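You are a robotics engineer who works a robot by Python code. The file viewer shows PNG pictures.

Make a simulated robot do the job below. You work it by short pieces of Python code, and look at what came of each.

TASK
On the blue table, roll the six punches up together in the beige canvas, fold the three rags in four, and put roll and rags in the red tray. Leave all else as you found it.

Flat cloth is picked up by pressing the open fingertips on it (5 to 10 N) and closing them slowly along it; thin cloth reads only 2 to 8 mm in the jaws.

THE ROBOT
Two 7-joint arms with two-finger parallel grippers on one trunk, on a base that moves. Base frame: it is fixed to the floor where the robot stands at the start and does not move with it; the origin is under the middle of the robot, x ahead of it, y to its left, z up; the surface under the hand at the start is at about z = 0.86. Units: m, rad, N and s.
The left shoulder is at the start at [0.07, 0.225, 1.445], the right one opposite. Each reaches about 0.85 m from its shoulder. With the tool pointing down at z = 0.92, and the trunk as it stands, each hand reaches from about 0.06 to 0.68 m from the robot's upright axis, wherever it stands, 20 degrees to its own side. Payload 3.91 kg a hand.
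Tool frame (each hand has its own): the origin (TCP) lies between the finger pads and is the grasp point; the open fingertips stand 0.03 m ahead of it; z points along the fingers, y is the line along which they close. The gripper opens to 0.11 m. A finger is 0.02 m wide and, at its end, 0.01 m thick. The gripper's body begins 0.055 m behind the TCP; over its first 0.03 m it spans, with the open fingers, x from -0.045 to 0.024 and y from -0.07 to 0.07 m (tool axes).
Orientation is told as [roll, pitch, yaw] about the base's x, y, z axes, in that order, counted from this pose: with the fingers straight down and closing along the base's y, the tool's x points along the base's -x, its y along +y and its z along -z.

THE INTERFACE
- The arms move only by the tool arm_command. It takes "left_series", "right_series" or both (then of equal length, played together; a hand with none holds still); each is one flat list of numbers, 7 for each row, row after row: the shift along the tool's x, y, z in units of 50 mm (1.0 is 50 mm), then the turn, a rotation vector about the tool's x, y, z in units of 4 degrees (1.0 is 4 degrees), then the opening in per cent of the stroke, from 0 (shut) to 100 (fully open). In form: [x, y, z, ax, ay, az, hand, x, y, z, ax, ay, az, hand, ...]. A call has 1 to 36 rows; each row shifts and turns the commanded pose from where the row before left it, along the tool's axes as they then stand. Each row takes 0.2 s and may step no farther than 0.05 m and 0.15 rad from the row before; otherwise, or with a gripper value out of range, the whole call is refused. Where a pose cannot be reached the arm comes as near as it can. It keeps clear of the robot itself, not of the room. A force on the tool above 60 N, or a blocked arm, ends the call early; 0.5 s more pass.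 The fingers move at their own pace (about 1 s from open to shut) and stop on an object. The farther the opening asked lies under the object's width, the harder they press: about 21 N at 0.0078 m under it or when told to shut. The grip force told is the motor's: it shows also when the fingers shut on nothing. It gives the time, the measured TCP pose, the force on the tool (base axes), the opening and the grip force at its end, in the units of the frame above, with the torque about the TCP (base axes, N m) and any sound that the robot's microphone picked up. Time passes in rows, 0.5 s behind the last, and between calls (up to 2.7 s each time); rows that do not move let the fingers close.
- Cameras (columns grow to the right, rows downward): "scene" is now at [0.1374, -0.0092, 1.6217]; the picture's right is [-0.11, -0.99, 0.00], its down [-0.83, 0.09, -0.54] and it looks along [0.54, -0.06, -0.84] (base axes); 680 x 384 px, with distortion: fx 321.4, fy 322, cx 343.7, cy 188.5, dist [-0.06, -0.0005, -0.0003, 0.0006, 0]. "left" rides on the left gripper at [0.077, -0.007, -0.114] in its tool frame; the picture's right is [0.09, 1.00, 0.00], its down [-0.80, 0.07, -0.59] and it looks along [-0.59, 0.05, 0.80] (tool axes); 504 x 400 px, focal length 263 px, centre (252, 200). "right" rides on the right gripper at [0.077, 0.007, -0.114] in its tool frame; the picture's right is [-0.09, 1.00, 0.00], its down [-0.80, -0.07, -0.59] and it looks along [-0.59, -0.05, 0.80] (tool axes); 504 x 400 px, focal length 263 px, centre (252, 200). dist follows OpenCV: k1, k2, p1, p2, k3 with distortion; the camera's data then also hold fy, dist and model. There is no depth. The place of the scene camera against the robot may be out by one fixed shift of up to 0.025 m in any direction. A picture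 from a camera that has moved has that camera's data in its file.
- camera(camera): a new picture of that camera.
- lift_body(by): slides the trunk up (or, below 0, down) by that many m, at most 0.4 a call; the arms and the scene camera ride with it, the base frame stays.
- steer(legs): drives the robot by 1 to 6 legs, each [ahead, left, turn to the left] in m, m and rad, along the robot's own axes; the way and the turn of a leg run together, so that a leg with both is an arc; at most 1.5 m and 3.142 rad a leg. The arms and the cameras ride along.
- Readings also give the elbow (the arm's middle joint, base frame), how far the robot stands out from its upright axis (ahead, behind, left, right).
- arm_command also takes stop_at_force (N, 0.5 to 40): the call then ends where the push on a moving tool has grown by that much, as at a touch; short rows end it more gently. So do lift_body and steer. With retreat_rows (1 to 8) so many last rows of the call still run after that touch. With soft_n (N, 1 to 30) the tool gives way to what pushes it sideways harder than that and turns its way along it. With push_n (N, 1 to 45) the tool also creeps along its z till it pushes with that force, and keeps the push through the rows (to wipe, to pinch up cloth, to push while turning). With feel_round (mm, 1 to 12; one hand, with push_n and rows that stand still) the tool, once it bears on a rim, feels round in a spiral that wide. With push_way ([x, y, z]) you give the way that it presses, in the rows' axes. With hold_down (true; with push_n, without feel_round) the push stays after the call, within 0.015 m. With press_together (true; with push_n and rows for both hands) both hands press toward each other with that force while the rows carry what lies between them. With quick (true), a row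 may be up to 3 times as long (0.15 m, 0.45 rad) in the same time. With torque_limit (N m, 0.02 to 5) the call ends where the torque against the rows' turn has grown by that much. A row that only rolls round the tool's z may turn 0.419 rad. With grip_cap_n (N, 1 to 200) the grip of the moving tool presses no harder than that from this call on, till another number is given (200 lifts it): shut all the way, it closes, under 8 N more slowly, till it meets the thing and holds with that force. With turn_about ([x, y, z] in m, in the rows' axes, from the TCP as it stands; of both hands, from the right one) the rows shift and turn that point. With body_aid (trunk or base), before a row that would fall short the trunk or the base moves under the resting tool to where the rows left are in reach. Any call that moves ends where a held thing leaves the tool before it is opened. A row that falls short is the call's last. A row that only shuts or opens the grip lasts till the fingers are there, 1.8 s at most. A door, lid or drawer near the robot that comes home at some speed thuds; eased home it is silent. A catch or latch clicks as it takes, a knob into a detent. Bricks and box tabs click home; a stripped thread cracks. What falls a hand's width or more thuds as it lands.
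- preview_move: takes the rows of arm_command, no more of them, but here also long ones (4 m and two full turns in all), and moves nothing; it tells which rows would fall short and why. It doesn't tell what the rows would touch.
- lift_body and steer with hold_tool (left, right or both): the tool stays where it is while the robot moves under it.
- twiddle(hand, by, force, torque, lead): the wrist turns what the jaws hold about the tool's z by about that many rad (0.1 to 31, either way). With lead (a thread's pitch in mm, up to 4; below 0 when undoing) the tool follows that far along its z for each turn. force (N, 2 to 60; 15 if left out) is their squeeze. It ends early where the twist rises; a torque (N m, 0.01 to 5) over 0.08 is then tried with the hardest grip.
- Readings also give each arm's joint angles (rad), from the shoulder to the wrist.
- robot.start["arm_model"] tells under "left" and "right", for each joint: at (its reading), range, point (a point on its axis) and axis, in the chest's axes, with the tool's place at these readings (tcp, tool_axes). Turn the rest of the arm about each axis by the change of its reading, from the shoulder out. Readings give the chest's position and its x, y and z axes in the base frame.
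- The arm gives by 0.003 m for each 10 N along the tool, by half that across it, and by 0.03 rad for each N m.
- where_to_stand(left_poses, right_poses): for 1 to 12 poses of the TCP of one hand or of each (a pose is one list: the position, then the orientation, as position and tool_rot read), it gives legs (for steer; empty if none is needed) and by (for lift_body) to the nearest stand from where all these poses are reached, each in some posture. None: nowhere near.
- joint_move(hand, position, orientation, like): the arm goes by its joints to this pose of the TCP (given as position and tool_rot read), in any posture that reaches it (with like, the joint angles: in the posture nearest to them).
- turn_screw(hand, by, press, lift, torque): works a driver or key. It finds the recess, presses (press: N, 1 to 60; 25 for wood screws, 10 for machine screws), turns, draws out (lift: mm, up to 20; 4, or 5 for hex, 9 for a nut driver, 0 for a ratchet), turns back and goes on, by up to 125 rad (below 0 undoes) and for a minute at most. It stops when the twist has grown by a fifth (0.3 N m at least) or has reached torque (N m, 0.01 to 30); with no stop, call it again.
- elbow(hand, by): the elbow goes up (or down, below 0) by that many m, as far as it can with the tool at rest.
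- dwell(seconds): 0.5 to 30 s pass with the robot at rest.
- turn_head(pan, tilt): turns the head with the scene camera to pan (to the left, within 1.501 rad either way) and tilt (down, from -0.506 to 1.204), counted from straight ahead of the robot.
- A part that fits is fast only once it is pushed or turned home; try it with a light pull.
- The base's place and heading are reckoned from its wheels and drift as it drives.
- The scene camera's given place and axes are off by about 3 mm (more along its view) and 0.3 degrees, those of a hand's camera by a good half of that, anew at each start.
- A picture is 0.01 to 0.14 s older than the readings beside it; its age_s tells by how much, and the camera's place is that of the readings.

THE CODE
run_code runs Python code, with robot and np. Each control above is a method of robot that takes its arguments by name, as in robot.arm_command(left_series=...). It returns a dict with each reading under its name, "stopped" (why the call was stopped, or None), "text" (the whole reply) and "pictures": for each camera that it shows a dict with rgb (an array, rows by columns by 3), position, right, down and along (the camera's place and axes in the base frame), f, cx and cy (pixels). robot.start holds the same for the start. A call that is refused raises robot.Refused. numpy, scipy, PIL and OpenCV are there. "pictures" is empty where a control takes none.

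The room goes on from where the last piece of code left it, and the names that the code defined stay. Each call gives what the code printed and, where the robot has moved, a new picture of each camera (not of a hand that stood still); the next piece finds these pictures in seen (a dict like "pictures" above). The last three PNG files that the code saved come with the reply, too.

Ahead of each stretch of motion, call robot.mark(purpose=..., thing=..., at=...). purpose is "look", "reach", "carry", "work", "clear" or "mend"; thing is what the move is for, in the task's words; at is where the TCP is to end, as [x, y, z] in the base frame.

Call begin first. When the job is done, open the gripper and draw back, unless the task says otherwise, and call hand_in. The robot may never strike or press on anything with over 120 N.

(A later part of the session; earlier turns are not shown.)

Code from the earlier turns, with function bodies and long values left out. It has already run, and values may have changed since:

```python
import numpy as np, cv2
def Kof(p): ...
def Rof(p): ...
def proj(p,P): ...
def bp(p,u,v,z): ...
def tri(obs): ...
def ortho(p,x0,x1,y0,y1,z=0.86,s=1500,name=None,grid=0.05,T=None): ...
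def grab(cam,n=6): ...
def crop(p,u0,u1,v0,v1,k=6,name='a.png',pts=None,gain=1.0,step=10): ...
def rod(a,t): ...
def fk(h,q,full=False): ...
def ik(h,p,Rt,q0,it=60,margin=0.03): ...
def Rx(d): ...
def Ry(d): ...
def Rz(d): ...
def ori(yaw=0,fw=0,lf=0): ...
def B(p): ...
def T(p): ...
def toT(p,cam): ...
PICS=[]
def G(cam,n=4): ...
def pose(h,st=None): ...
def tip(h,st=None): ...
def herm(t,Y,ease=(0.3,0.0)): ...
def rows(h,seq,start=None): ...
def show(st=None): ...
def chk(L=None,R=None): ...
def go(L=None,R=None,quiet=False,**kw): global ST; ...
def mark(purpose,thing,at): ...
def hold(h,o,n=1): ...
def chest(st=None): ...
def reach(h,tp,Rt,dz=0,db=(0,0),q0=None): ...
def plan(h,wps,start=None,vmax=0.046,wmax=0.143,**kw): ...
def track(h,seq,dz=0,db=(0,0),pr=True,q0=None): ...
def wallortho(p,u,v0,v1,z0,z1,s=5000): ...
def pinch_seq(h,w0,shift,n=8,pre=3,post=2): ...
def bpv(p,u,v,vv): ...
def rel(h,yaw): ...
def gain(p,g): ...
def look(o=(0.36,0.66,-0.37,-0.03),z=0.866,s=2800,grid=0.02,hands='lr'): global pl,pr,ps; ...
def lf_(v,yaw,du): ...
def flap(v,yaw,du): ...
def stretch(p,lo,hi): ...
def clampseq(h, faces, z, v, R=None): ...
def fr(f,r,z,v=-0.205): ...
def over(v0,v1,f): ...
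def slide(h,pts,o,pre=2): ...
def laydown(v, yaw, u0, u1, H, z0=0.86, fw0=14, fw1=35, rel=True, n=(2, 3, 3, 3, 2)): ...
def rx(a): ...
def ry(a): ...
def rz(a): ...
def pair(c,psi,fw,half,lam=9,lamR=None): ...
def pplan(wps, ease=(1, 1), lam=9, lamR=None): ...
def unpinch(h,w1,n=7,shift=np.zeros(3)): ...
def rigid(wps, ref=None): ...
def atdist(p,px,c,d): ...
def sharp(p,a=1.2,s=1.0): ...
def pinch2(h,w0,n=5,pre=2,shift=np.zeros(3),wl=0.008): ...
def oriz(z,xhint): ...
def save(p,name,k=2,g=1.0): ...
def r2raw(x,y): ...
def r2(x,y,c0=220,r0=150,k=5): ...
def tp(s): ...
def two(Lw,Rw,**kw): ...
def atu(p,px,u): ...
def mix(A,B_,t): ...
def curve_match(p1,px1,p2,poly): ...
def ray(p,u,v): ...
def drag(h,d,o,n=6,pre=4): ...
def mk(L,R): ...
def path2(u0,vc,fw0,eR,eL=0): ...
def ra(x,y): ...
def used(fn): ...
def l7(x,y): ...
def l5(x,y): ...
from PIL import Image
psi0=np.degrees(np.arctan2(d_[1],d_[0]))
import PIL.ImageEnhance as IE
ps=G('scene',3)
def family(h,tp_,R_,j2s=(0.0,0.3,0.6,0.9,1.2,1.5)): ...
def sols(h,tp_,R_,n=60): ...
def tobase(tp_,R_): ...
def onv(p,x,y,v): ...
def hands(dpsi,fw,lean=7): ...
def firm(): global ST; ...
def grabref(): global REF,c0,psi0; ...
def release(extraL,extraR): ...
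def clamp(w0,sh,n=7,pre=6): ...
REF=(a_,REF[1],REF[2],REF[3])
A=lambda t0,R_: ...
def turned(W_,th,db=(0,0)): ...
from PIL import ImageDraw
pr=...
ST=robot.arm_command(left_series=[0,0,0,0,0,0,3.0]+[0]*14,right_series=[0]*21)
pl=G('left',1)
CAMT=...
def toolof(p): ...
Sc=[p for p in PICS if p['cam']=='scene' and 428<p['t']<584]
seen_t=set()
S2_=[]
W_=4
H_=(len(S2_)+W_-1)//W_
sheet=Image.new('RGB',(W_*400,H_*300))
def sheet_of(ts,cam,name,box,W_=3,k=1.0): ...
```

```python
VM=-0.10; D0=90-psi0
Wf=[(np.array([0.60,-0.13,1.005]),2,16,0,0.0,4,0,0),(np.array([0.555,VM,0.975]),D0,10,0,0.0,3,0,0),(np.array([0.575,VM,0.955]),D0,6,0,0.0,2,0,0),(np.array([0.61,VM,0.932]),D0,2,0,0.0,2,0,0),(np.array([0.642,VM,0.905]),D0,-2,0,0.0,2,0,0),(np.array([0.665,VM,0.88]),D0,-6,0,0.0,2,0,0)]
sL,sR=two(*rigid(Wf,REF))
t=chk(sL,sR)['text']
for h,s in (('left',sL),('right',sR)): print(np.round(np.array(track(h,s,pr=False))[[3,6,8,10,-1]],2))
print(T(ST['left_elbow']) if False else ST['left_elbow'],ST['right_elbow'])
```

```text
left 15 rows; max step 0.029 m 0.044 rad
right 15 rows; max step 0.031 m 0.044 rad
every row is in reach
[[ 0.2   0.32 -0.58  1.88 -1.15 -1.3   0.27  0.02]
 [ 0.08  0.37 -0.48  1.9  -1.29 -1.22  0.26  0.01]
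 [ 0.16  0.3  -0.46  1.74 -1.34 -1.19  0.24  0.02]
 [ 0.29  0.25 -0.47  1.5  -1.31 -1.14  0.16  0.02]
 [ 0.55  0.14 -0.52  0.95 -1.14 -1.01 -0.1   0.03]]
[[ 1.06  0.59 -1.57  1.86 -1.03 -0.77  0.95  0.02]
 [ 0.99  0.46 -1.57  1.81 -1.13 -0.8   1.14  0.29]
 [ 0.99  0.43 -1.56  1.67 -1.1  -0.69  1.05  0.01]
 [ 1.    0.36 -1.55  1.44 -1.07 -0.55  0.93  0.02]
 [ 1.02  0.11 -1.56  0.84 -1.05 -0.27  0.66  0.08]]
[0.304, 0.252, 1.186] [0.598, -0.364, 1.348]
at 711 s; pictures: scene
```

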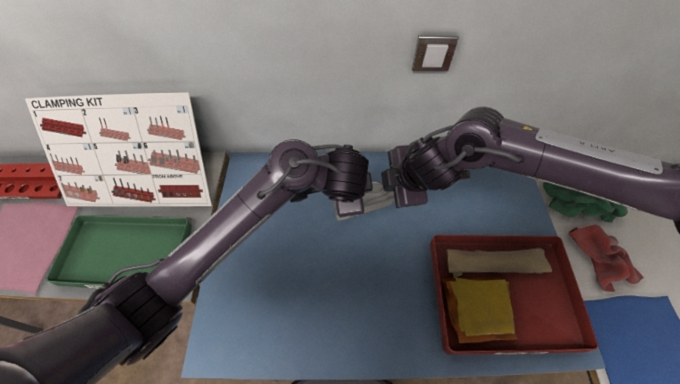

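```python
Wf=[(np.array([0.60,-0.13,1.01]),2,16,0,0.0,4,0,0),(np.array([0.555,VM,0.988]),D0,10,0,0.0,3,0,0),(np.array([0.570,VM,0.958]),D0,6,0,0.0,2,0,0),(np.array([0.607,VM,0.934]),D0,2,0,0.0,2,0,0),(np.array([0.640,VM,0.906]),D0,-2,0,0.0,2,0,0),(np.array([0.662,VM,0.881]),D0,-6,0,0.0,2,0,0)]
sL,sR=two(*rigid(Wf,REF))
t=chk(sL,sR)['text']
if 'short' not in t:
    mark('mend','white rag',(0.662,VM,0.91))
    go(sL,sR)
    look(o=(0.45,0.75,-0.26,0.06),z=0.87,s=3000,hands='lr')
```

```text
left 15 rows; max step 0.028 m 0.044 rad
right 15 rows; max step 0.031 m 0.044 rad
every row is in reach
left tip [ 0.6642 -0.0574  0.8815] z [ 0.007 -0.14  -0.99 ] x [ 0.024  0.99  -0.14 ] open 0.0043 gf 6.9 F [-1.2 -1.  -2. ] q [ 0.43  0.07 -0.32  1.03 -1.04 -1.2  -0.31]
right tip [ 0.6643 -0.1416  0.8797] z [ 0.021  0.135 -0.991] x [-0.038 -0.99  -0.136] open 0.0042 gf 21.0 F [0.2 0.2 1. ] q [ 1.01  0.14 -1.55  0.89 -1.04 -0.29  0.67]
t 714.9 stopped None chest [ 0.159 -0.133  1.443] {"left joints allow a turn about the tool's z of": [2.793, -2.094], "right joints allow a turn about the tool's z of": [2.618, -2.967], 'stops so far': 2}
at 715 s; pictures: scene, right, left, o.png, l.png, r.png
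```

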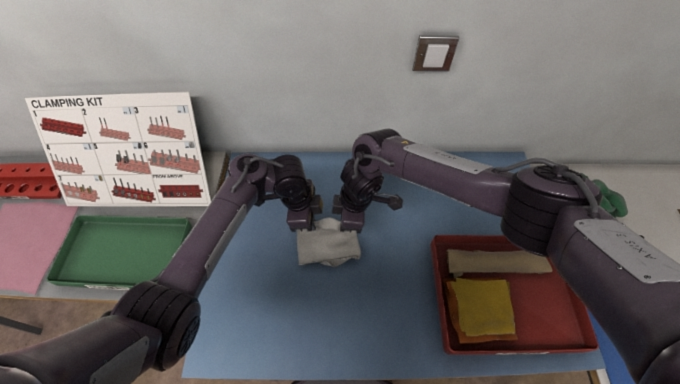

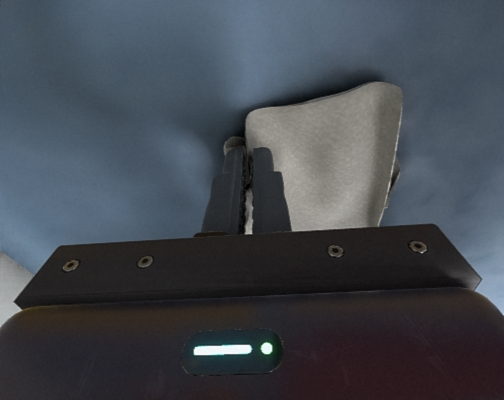

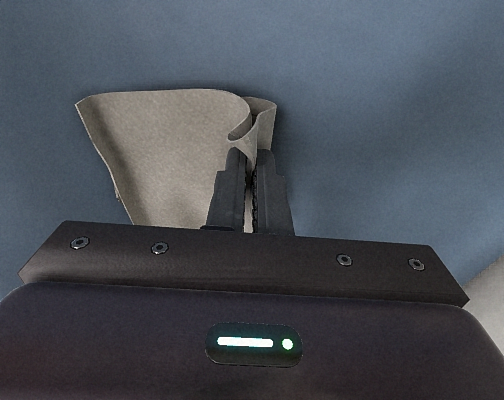

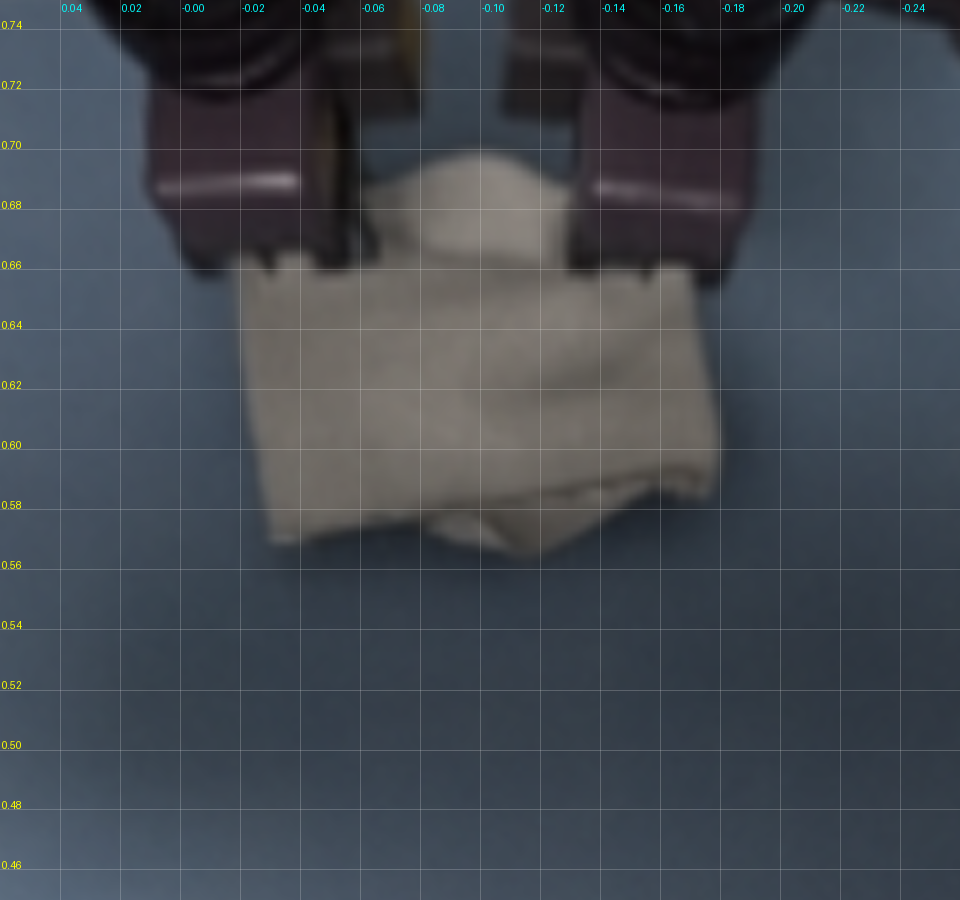

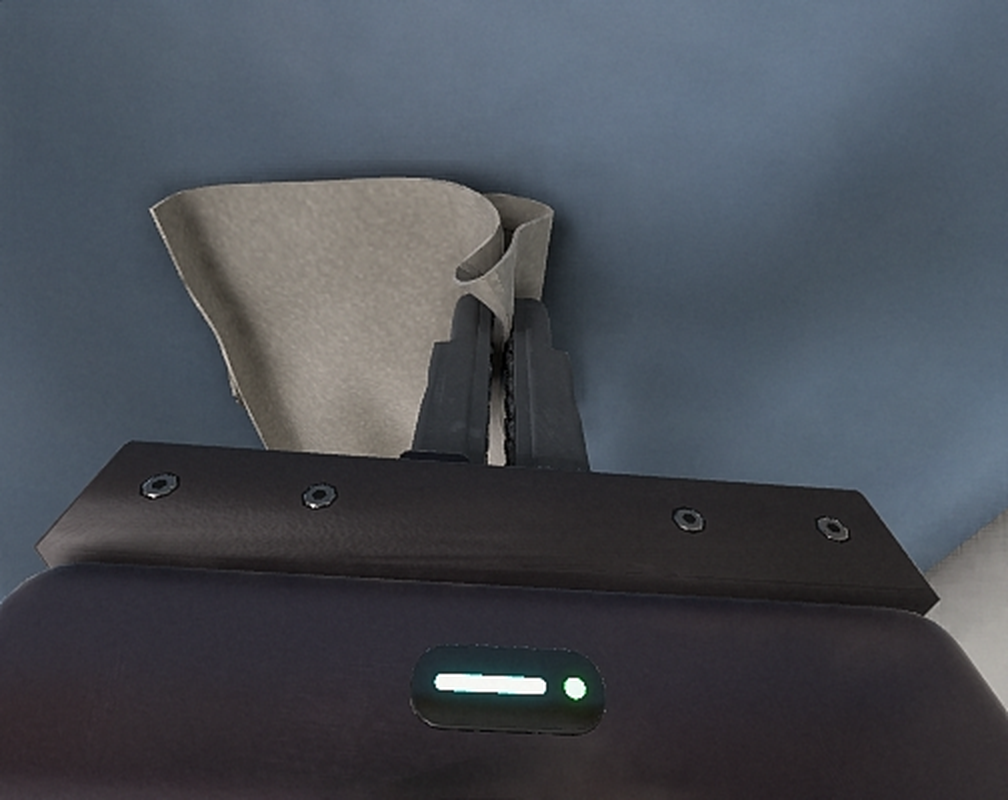

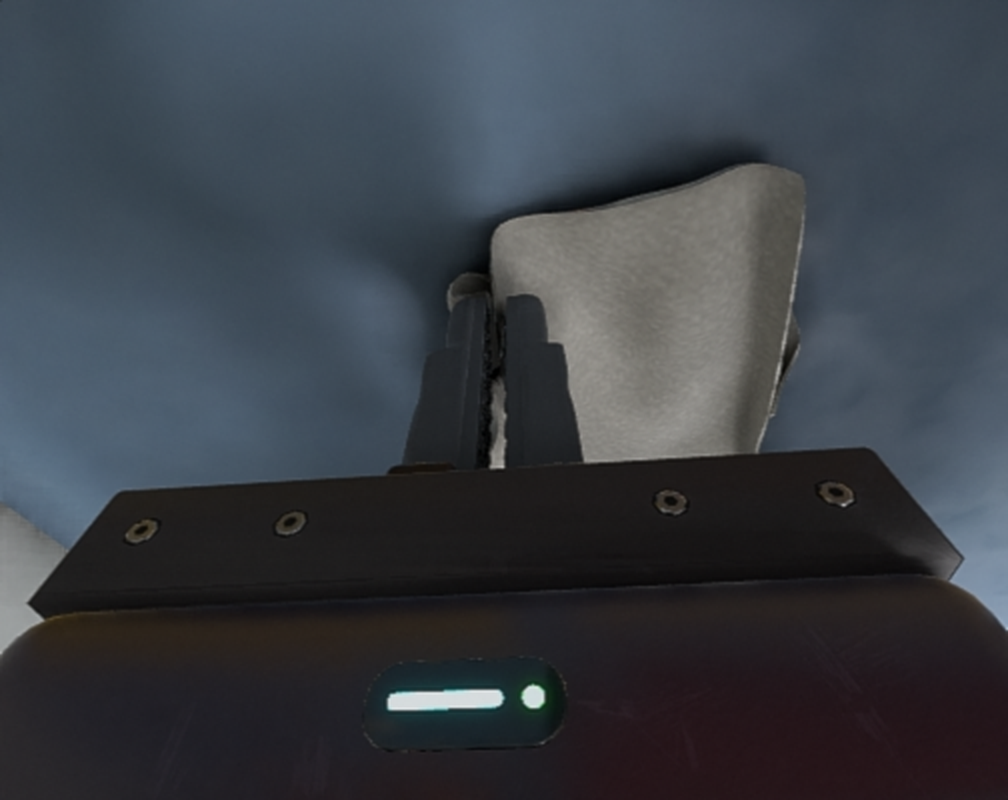

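```python
Image.fromarray(ps['rgb'][235:275,290:370]).resize((1280,640),Image.BICUBIC).save('o.png')
IE.Contrast(Image.fromarray(pl['rgb'][85:230,60:170]).resize((770,1015),Image.BICUBIC)).enhance(1.3).save('l.png')
IE.Brightness(Image.fromarray(pr['rgb'][70:230,340:430]).resize((630,1120),Image.BICUBIC)).enhance(1.6).save('r.png')
print('Bp',tri([(pl,117,201),(pr,400,172)]))
for z in (0.865,0.875,0.885,0.895): print(z,'B',np.round(bp(pl,75,105,z),3),np.round(bp(ps,298.5,264,z),3),' Bp',np.round(bp(pr,400,172,z),3),np.round(bp(pl,117,201,z),3),np.round(bp(ps,333,266.5,z),3))
```

```text
Bp (array([ 0.5642, -0.1109,  0.8689]), [array([ 1.9, -0.5]), array([2.1, 0.5])])
0.865 B [ 0.559 -0.036  0.865] [ 0.572 -0.029  0.865]  Bp [ 0.563 -0.108  0.865] [ 0.56  -0.116  0.865] [ 0.566 -0.113  0.865]
0.875 B [ 0.566 -0.031  0.875] [ 0.569 -0.031  0.875]  Bp [ 0.569 -0.117  0.875] [ 0.567 -0.105  0.875] [ 0.563 -0.114  0.875]
0.885 B [ 0.572 -0.026  0.885] [ 0.565 -0.032  0.885]  Bp [ 0.575 -0.126  0.885] [ 0.573 -0.095  0.885] [ 0.559 -0.114  0.885]
0.895 B [ 0.579 -0.021  0.895] [ 0.561 -0.034  0.895]  Bp [ 0.581 -0.134  0.895] [ 0.58  -0.085  0.895] [ 0.555 -0.114  0.895]
at 715 s; pictures: o.png, l.png, r.png
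```

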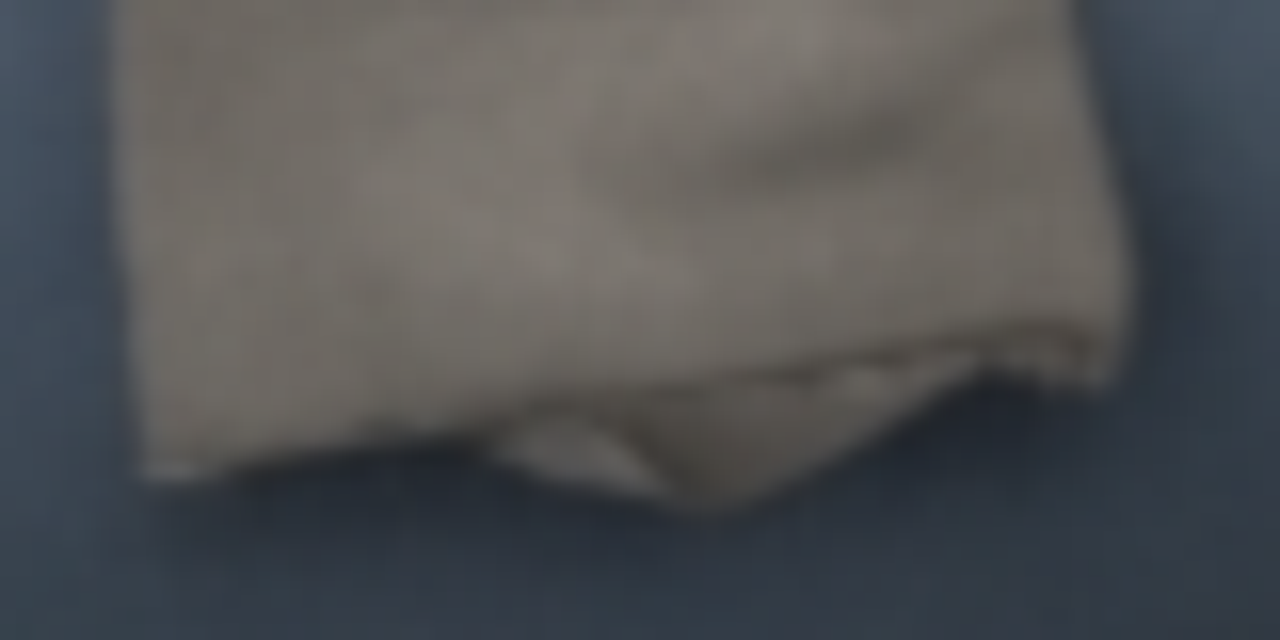

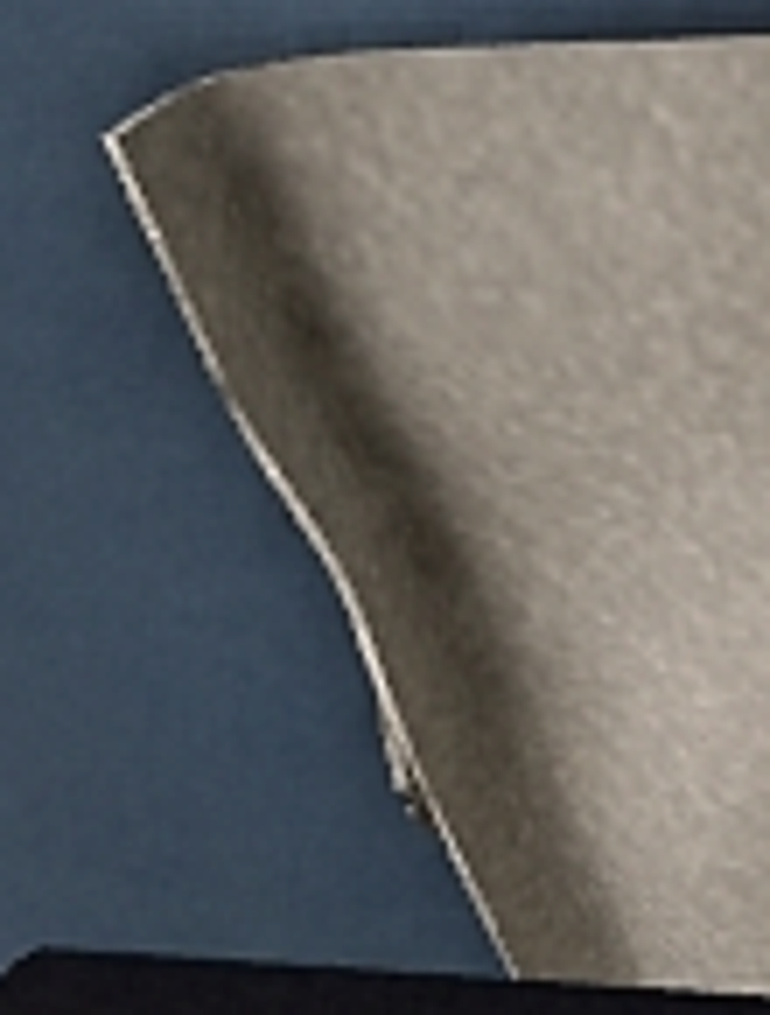

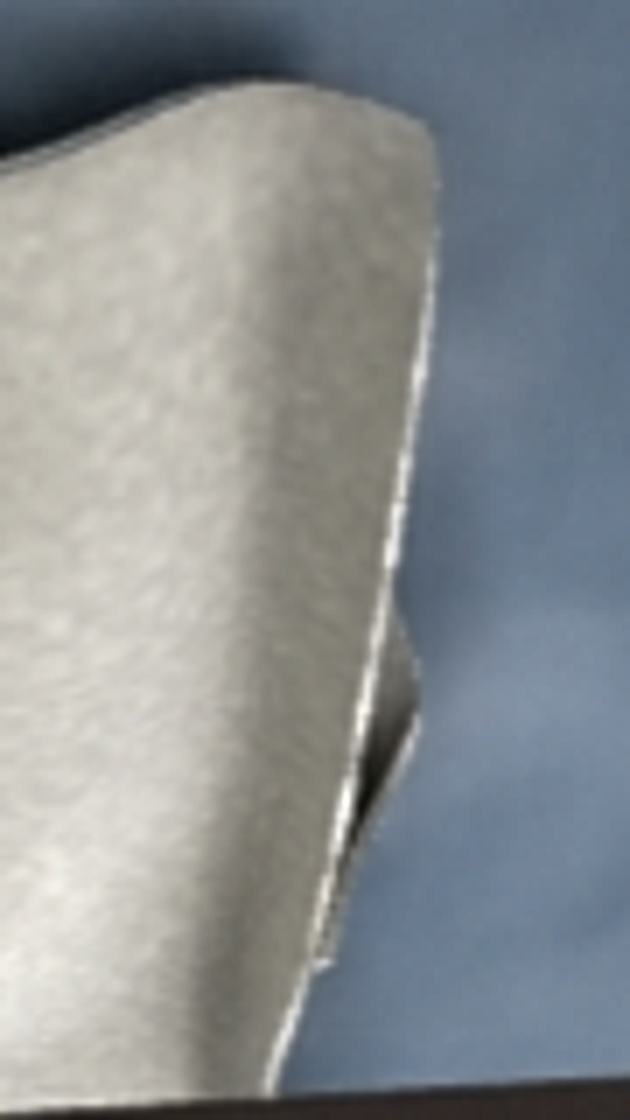

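```python
def last(cam,t_): return [p for p in PICS if p['cam']==cam and round(p['t'])==t_][-1]
ims=[]
for t_ in (460,474,479,481):
    ortho(last('scene',t_),0.42,0.66,-0.35,0.0,z=0.863,s=1900,name='tmp.png',grid=0.02); ims.append(Image.open('tmp.png').copy())
w,h_=ims[0].size; sh_=Image.new('RGB',(2*w,2*h_))
for i,im in enumerate(ims): sh_.paste(im,((i%2)*w,(i//2)*h_))
sh_.save('s1.png')
sheet_of([460,467,474,479,481,490],'left','s2.png',(0,0,504,300),3,0.9)
sheet_of([460,467,479,490,498,502],'right','s3.png',(0,0,504,300),3,0.9)
```

```text
at 715 s; pictures: s1.png, s2.png, s3.png
```

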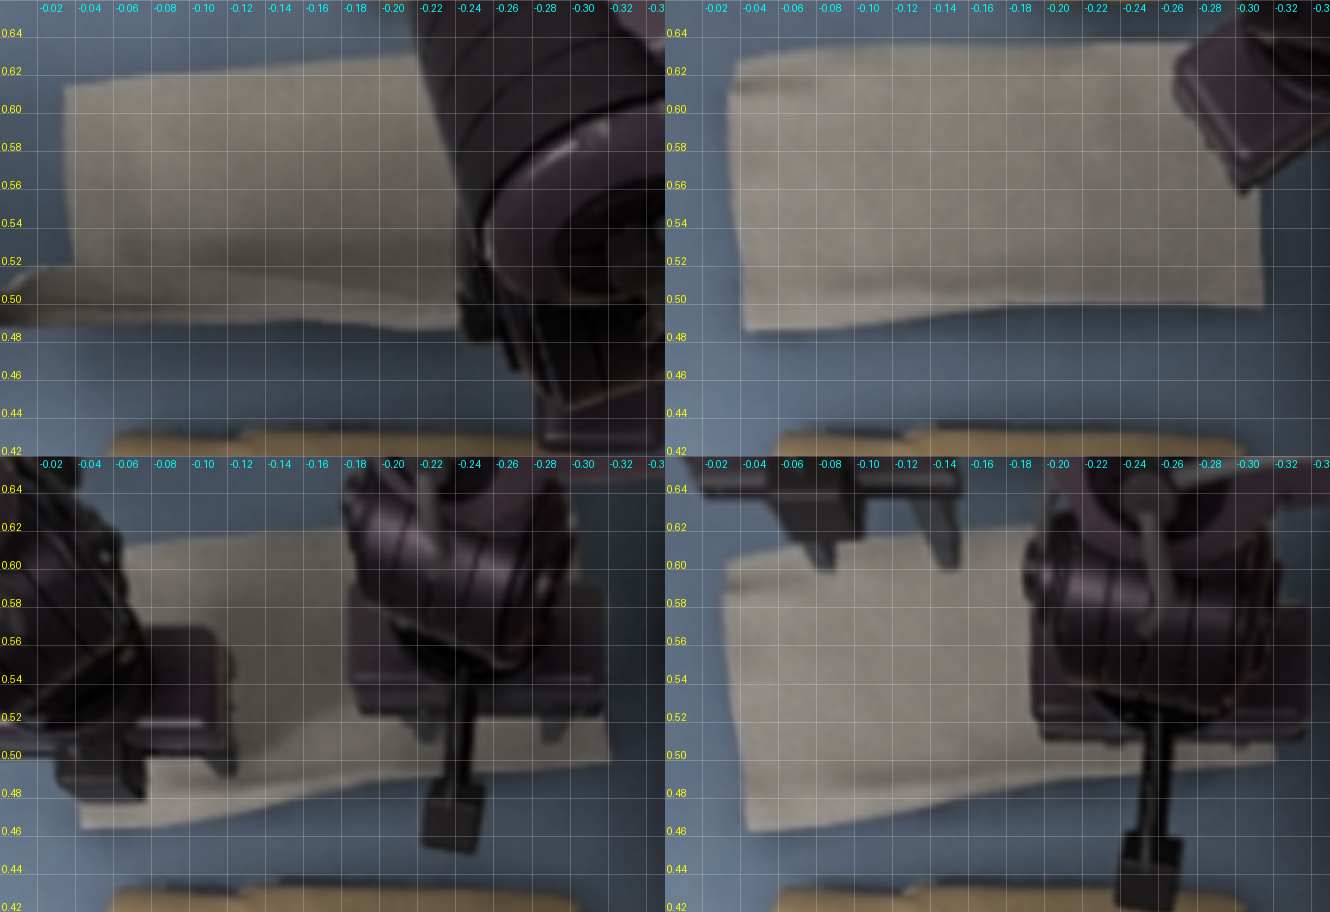

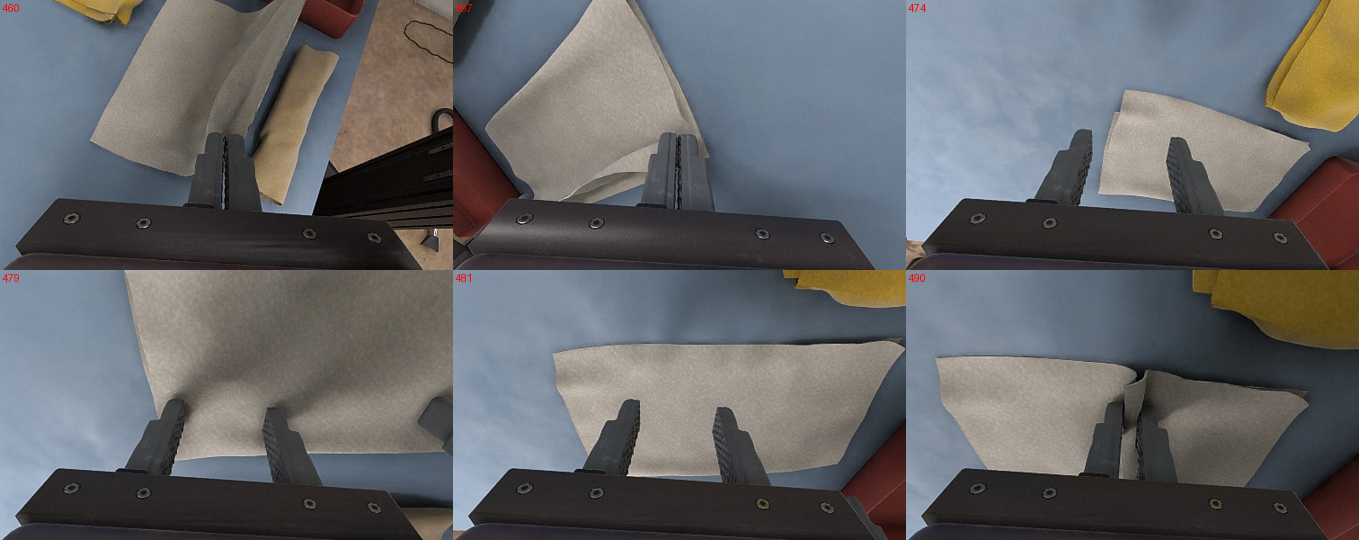

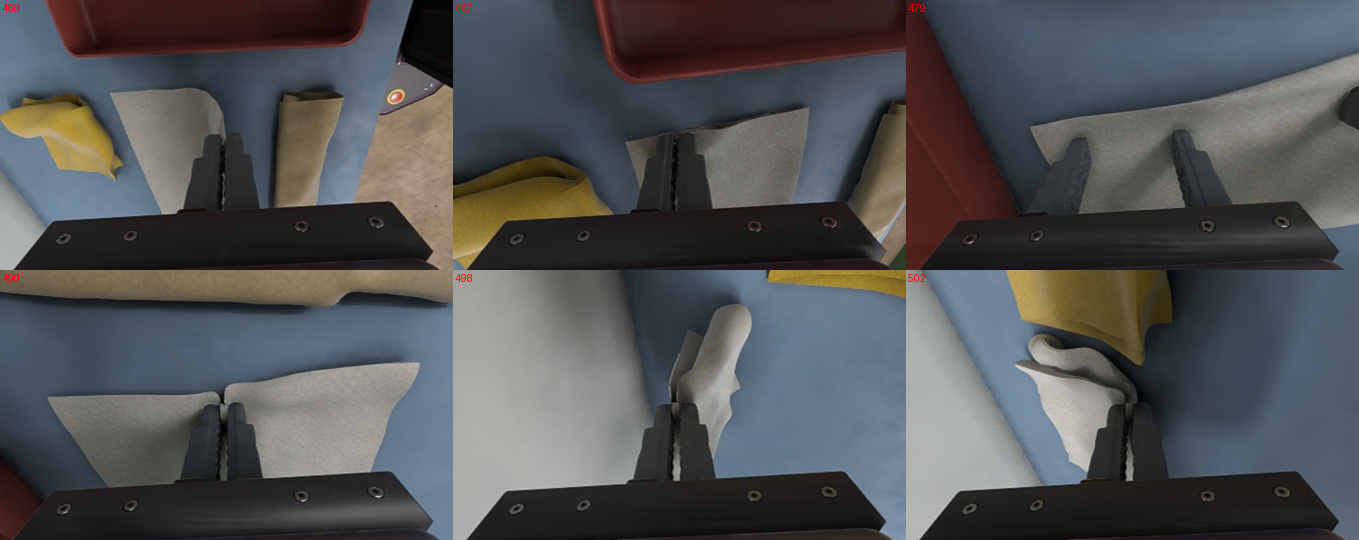

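```python
tl,Rl=tip('left'),pose('left')[1]; tr_,Rr=tip('right'),pose('right')[1]
RL,RR=hands(0,8,8)
Lw=[(tl,Rl,0.022,2),(tl+np.array([0,0,0.035]),Rl,0.022,2),(np.array([0.60,-0.04,0.935]),RL,0.035,3),(np.array([0.560,-0.034,0.92]),RL,0.035,2)]
Rw=[(tr_,Rr,0.022,2),(tr_+np.array([0,0,0.035]),Rr,0.022,2),(np.array([0.60,-0.135,0.935]),RR,0.035,3),(np.array([0.556,-0.126,0.92]),RR,0.035,2)]
sL,sR=two(Lw,Rw)
t=chk(sL,sR)['text']
for h,s in (('left',sL),('right',sR)): print(np.round(np.array(track(h,s,pr=False))[:,5].min(),2))
if 'short' not in t:
    mark('mend','white rag',(0.56,-0.08,0.90))
    go(sL,sR)
    look(o=(0.45,0.75,-0.26,0.06),z=0.87,s=3000,hands='lr')
```

```text
left 9 rows; max step 0.030 m 0.065 rad
right 9 rows; max step 0.029 m 0.060 rad
every row is in reach
-1.35
-0.64
left tip [ 0.5589 -0.0339  0.9205] z [ 0.14  -0.139 -0.98 ] x [ 0.     0.99  -0.141] open 0.0354 gf 0.0 F [-0.2 -2.7 -2.3] q [-0.03  0.16 -0.22  1.7  -1.17 -1.3  -0.14]
right tip [ 0.5552 -0.1264  0.9204] z [ 0.137  0.133 -0.982] x [ 0.003 -0.991 -0.134] open 0.0347 gf 0.0 F [0.1 0.1 1.1] q [ 0.94  0.36 -1.59  1.57 -1.07 -0.64  1.  ]
t 722.4 stopped None chest [ 0.157 -0.133  1.443] {"left joints allow a turn about the tool's z of": [4.363, -3.84], "right joints allow a turn about the tool's z of": [4.712, -4.712], 'stops so far': 2}
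at 722 s; pictures: scene, right, left, o.png, l.png, r.png
```

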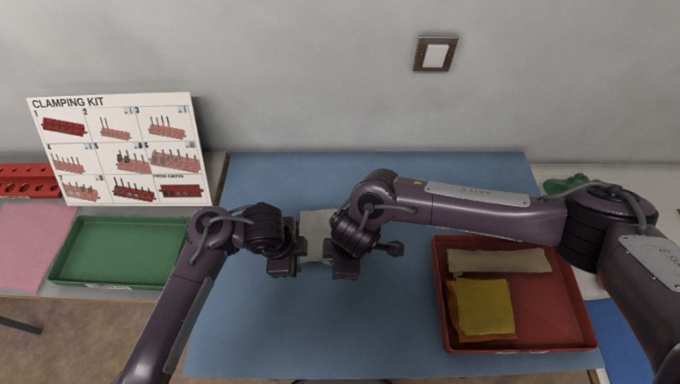

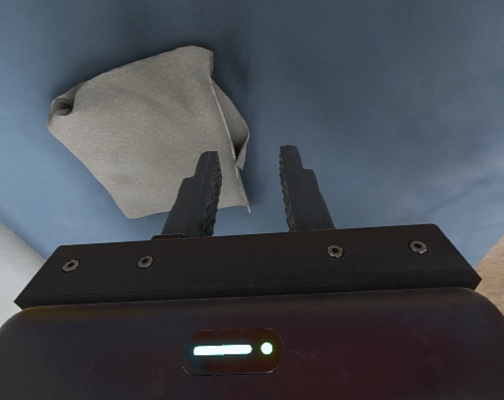

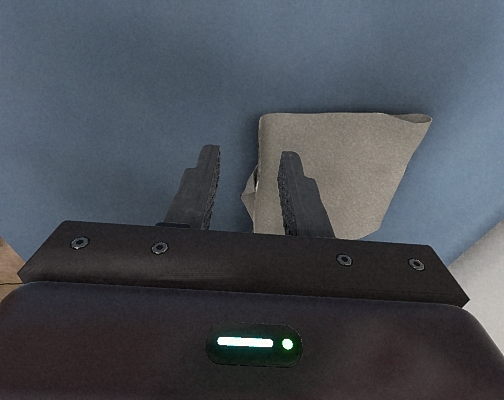

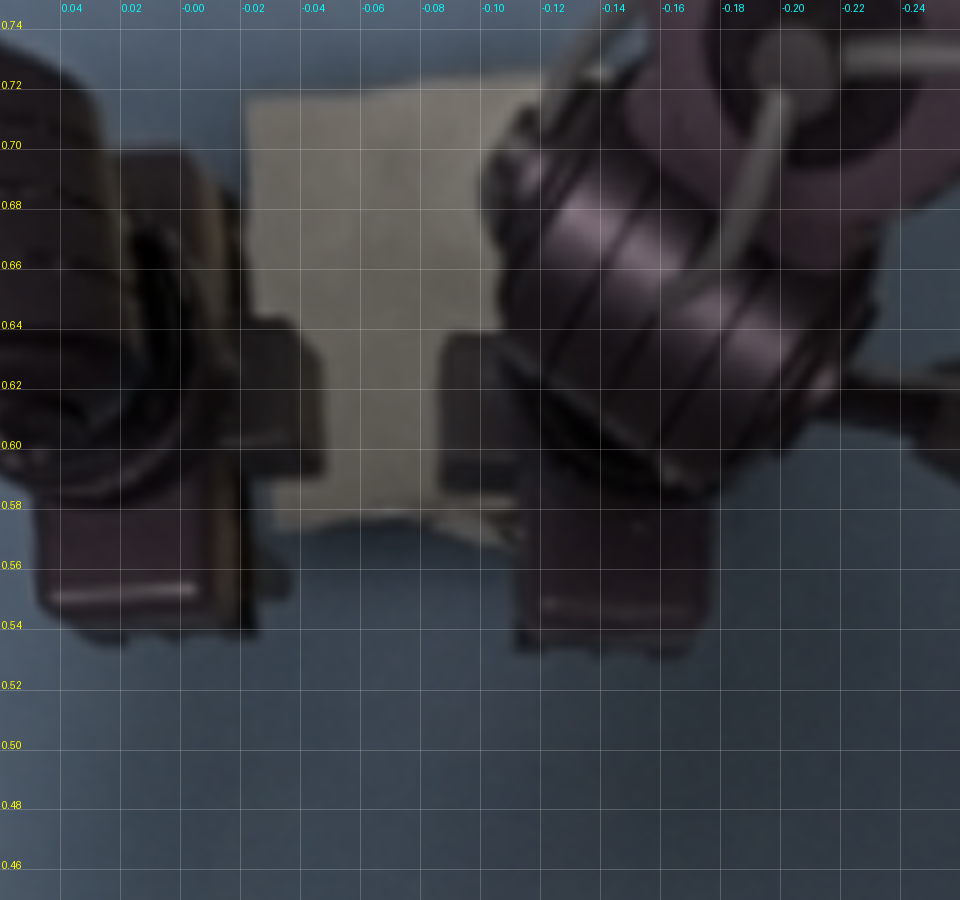

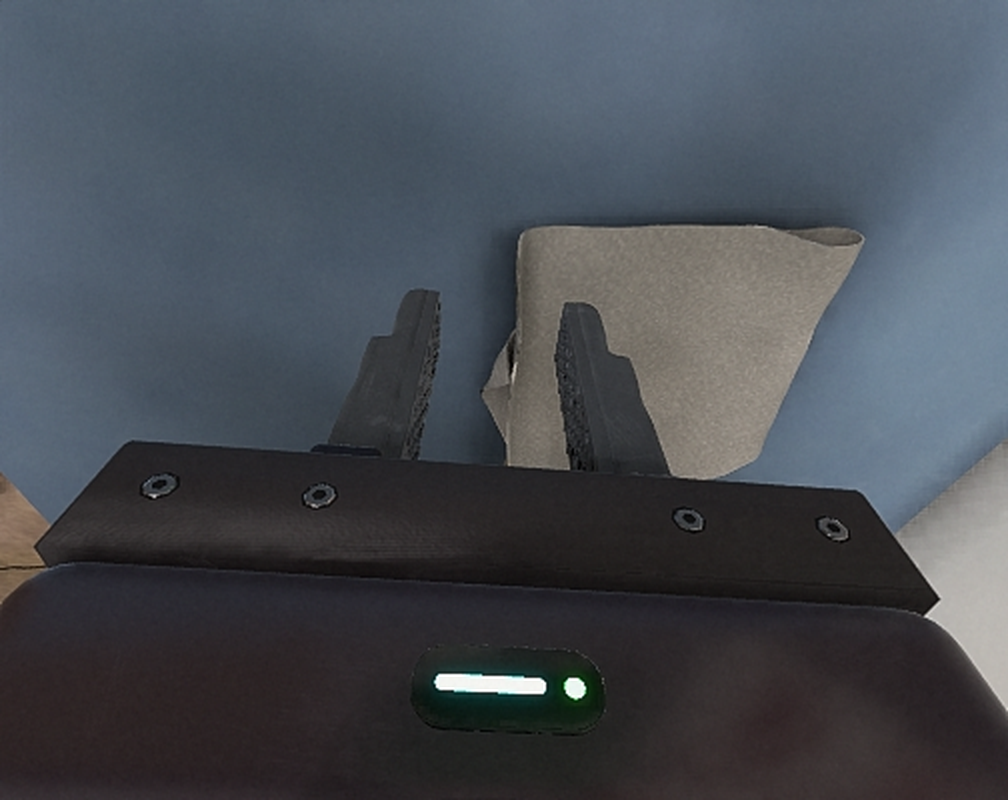

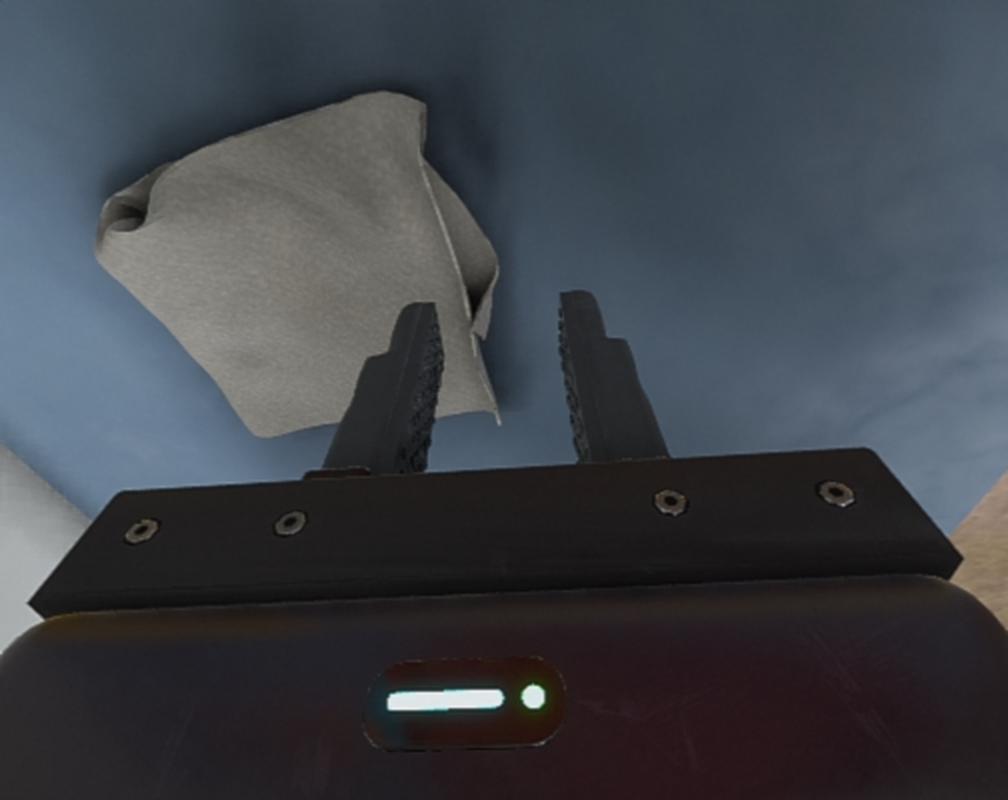

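```python
pl=G('left',4); pr=G('right',4)
IE.Contrast(Image.fromarray(pl['rgb'][105:240,228:290]).resize((558,1215),Image.BICUBIC)).enhance(1.3).save('l.png')
IE.Brightness(Image.fromarray(pr['rgb'][35:220,185:265]).resize((560,1295),Image.BICUBIC)).enhance(1.6).save('r.png')
print('B',tri([(pl,260,117),(pr,250,212)]))
print('pt',tri([(pl,241.5,196),(pr,249,136)]))
print('c2',tri([(pl,256,166),(pr,242,169)]))
```

```text
B (array([ 0.5721, -0.0292,  0.8734]), [array([2. , 0.3]), array([ 1.4, -0.2])])
pt (array([ 0.5648, -0.1136,  0.8697]), [array([0.9, 0.1]), array([ 1.1, -0.1])])
c2 (array([ 0.5753, -0.079 ,  0.8674]), [array([1. , 0.2]), array([ 1. , -0.1])])
at 722 s; pictures: l.png, r.png
```

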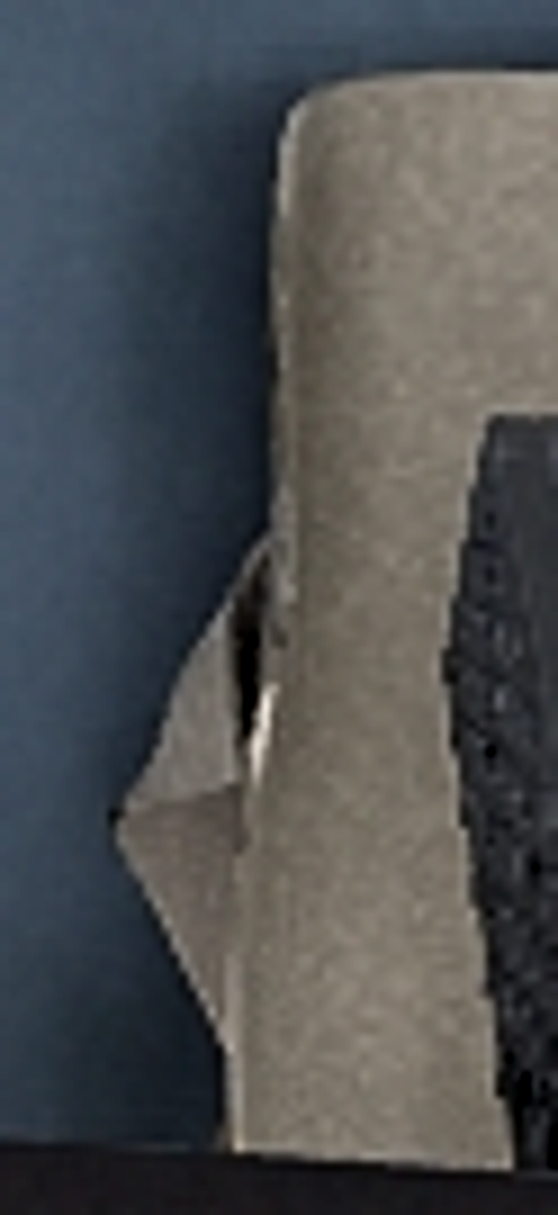

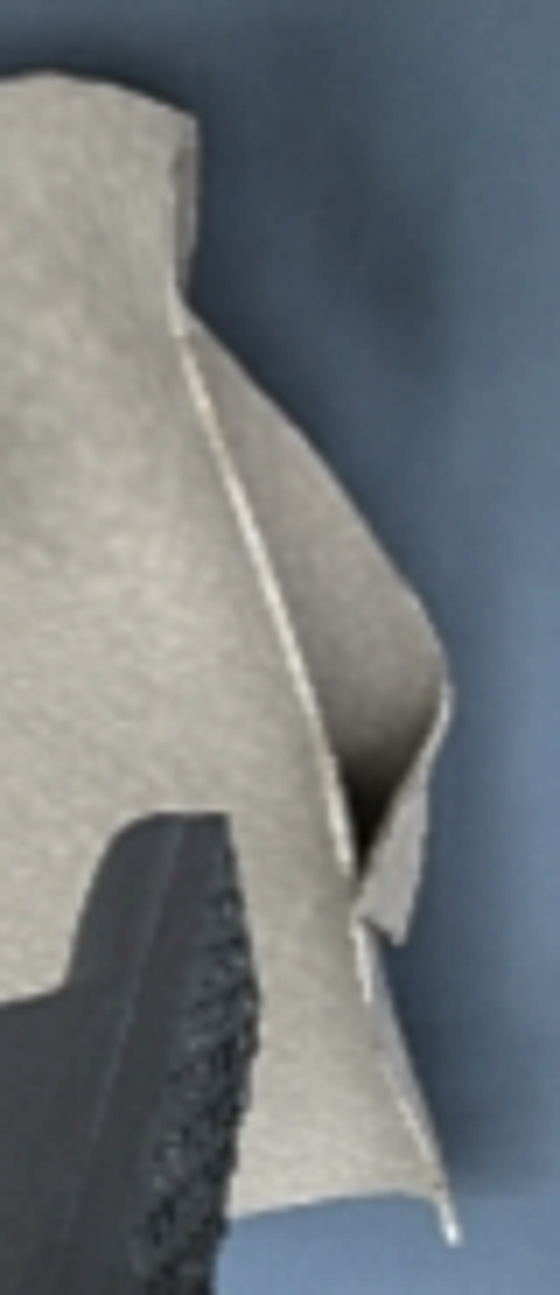

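```python
RLc=ori(-90,4,-3)
gl=np.array([0.577,-0.040,0.867])
Rwait=oriz(np.array([0.1,0.98,-0.2]),np.array([-0.03,-0.2,-0.98]))
pw=np.array([0.60,-0.22,1.04])
Lw=[(np.array([0.575,-0.039,0.90]),RLc,0.029,7),(gl,RLc,0.029,5)]
Rw=[(np.array([0.565,-0.17,0.97]),mix(pose('right')[1],Rwait,0.3),0.04,4),(pw,Rwait,0.05,8)]
sL,sR=two(Lw,Rw)
t=chk(sL,sR)['text']
for h,s in (('left',sL),('right',sR)): print(np.round(np.array(track(h,s,pr=False))[[3,7,-1]],2))
if 'short' not in t:
    mark('mend','white rag',gl+np.array([0,0,0.03]))
    go(sL,sR)
    pl=G('left',1); Image.fromarray(pl['rgb'][60:260,150:450]).resize((1200,800),Image.BICUBIC).save('l.png')
```

```text
left 12 rows; max step 0.008 m 0.021 rad
right 12 rows; max step 0.020 m 0.120 rad
every row is in reach
[[ 0.06  0.11 -0.24  1.58 -1.18 -1.38 -0.15  0.16]
 [ 0.11  0.14 -0.32  1.49 -1.1  -1.35 -0.16  0.  ]
 [ 0.15  0.21 -0.44  1.42 -0.96 -1.24 -0.19  0.15]]
[[ 0.9   0.79 -1.49  1.81 -0.76 -0.28  0.74  0.02]
 [ 0.77  1.   -1.4   1.73 -0.5   0.3   0.59  0.02]
 [ 0.65  0.96 -1.33  1.49 -0.32  0.82  0.59  0.01]]
left tip [ 0.5777 -0.0407  0.8665] z [ 0.068 -0.052 -0.996] x [ 0.     0.999 -0.052] open 0.0293 gf 0.1 F [-0.1 -1.2  1. ] q [ 0.14  0.21 -0.44  1.43 -0.97 -1.24 -0.19]
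right tip [ 0.6005 -0.2201  1.0393] z [ 0.096  0.976 -0.197] x [-0.035 -0.194 -0.98 ] open 0.0497 gf 0.0 F [ 1.9 -2.   1.8] q [ 0.64  0.97 -1.31  1.5  -0.33  0.81  0.58]
t 725.9 stopped None chest [ 0.158 -0.135  1.443] {"left joints allow a turn about the tool's z of": [4.363, -3.316], "right joints allow a turn about the tool's z of": [2.967, -4.363], 'stops so far': 2}
at 726 s; pictures: scene, right, left, l.png
```

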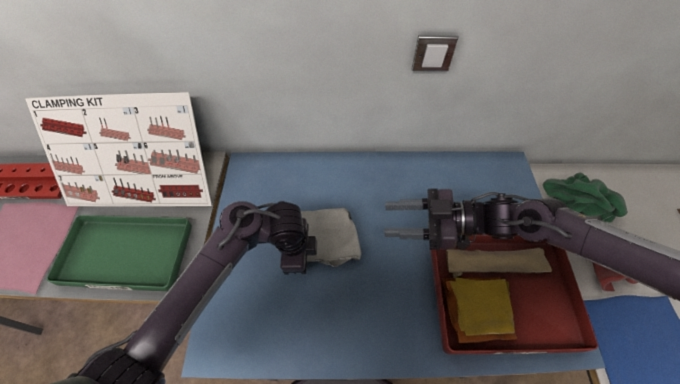

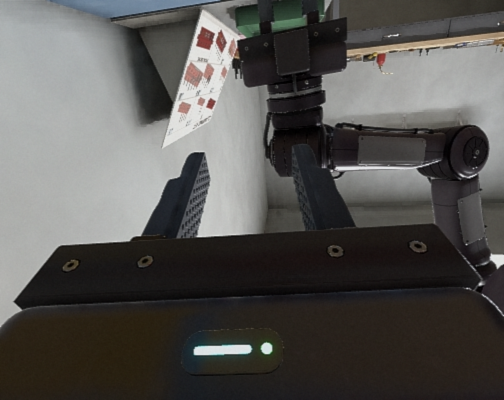

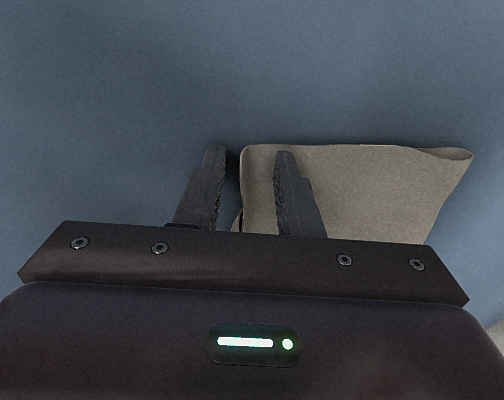

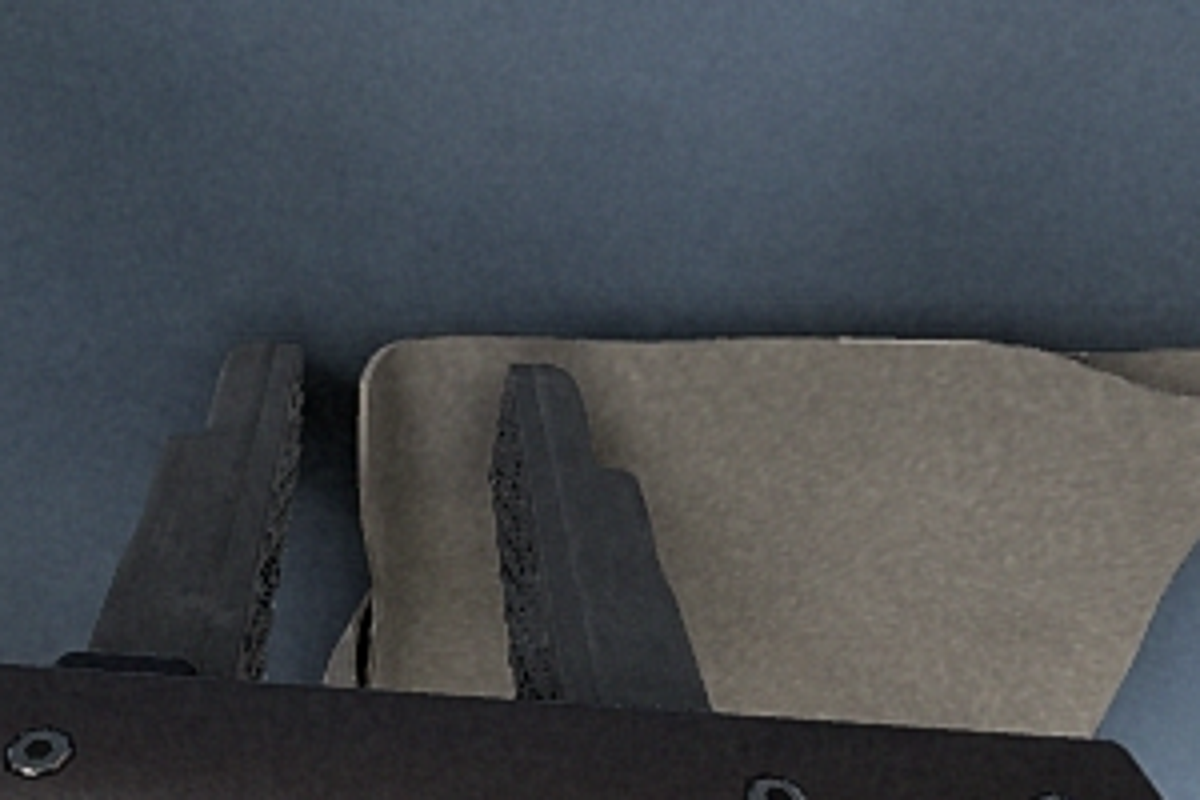

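```python
s=pinch2('left',0.029,n=4,pre=4,shift=np.array([0.007,0,0]),wl=0.013)
go(s,None,push_n=6)
pl=G('left',1); Image.fromarray(pl['rgb'][90:220,180:400]).resize((1320,780),Image.BICUBIC).save('l.png')
```

```text
left tip [ 0.5846 -0.0409  0.8629] z [ 0.068 -0.049 -0.996] x [ 0.003  0.999 -0.049] open 0.0074 gf 9.0 F [-2.3 -2.   6.9] q [ 0.17  0.21 -0.45  1.39 -0.94 -1.23 -0.2 ]
right tip [ 0.6    -0.22    1.0397] z [ 0.096  0.976 -0.197] x [-0.034 -0.194 -0.98 ] open 0.0497 gf 0.1 F [ 2.1 -1.7  1.7] q [ 0.64  0.96 -1.31  1.5  -0.34  0.81  0.58]
t 728.3 stopped None chest [ 0.157 -0.135  1.443] {'left_mean force': [-1.59, -2.55, 7.03], 'right_mean force': [2.53, -0.93, 1.65], "left joints allow a turn about the tool's z of": [4.363, -3.142], 'stops so far': 2}
at 728 s; pictures: scene, left, l.png
```

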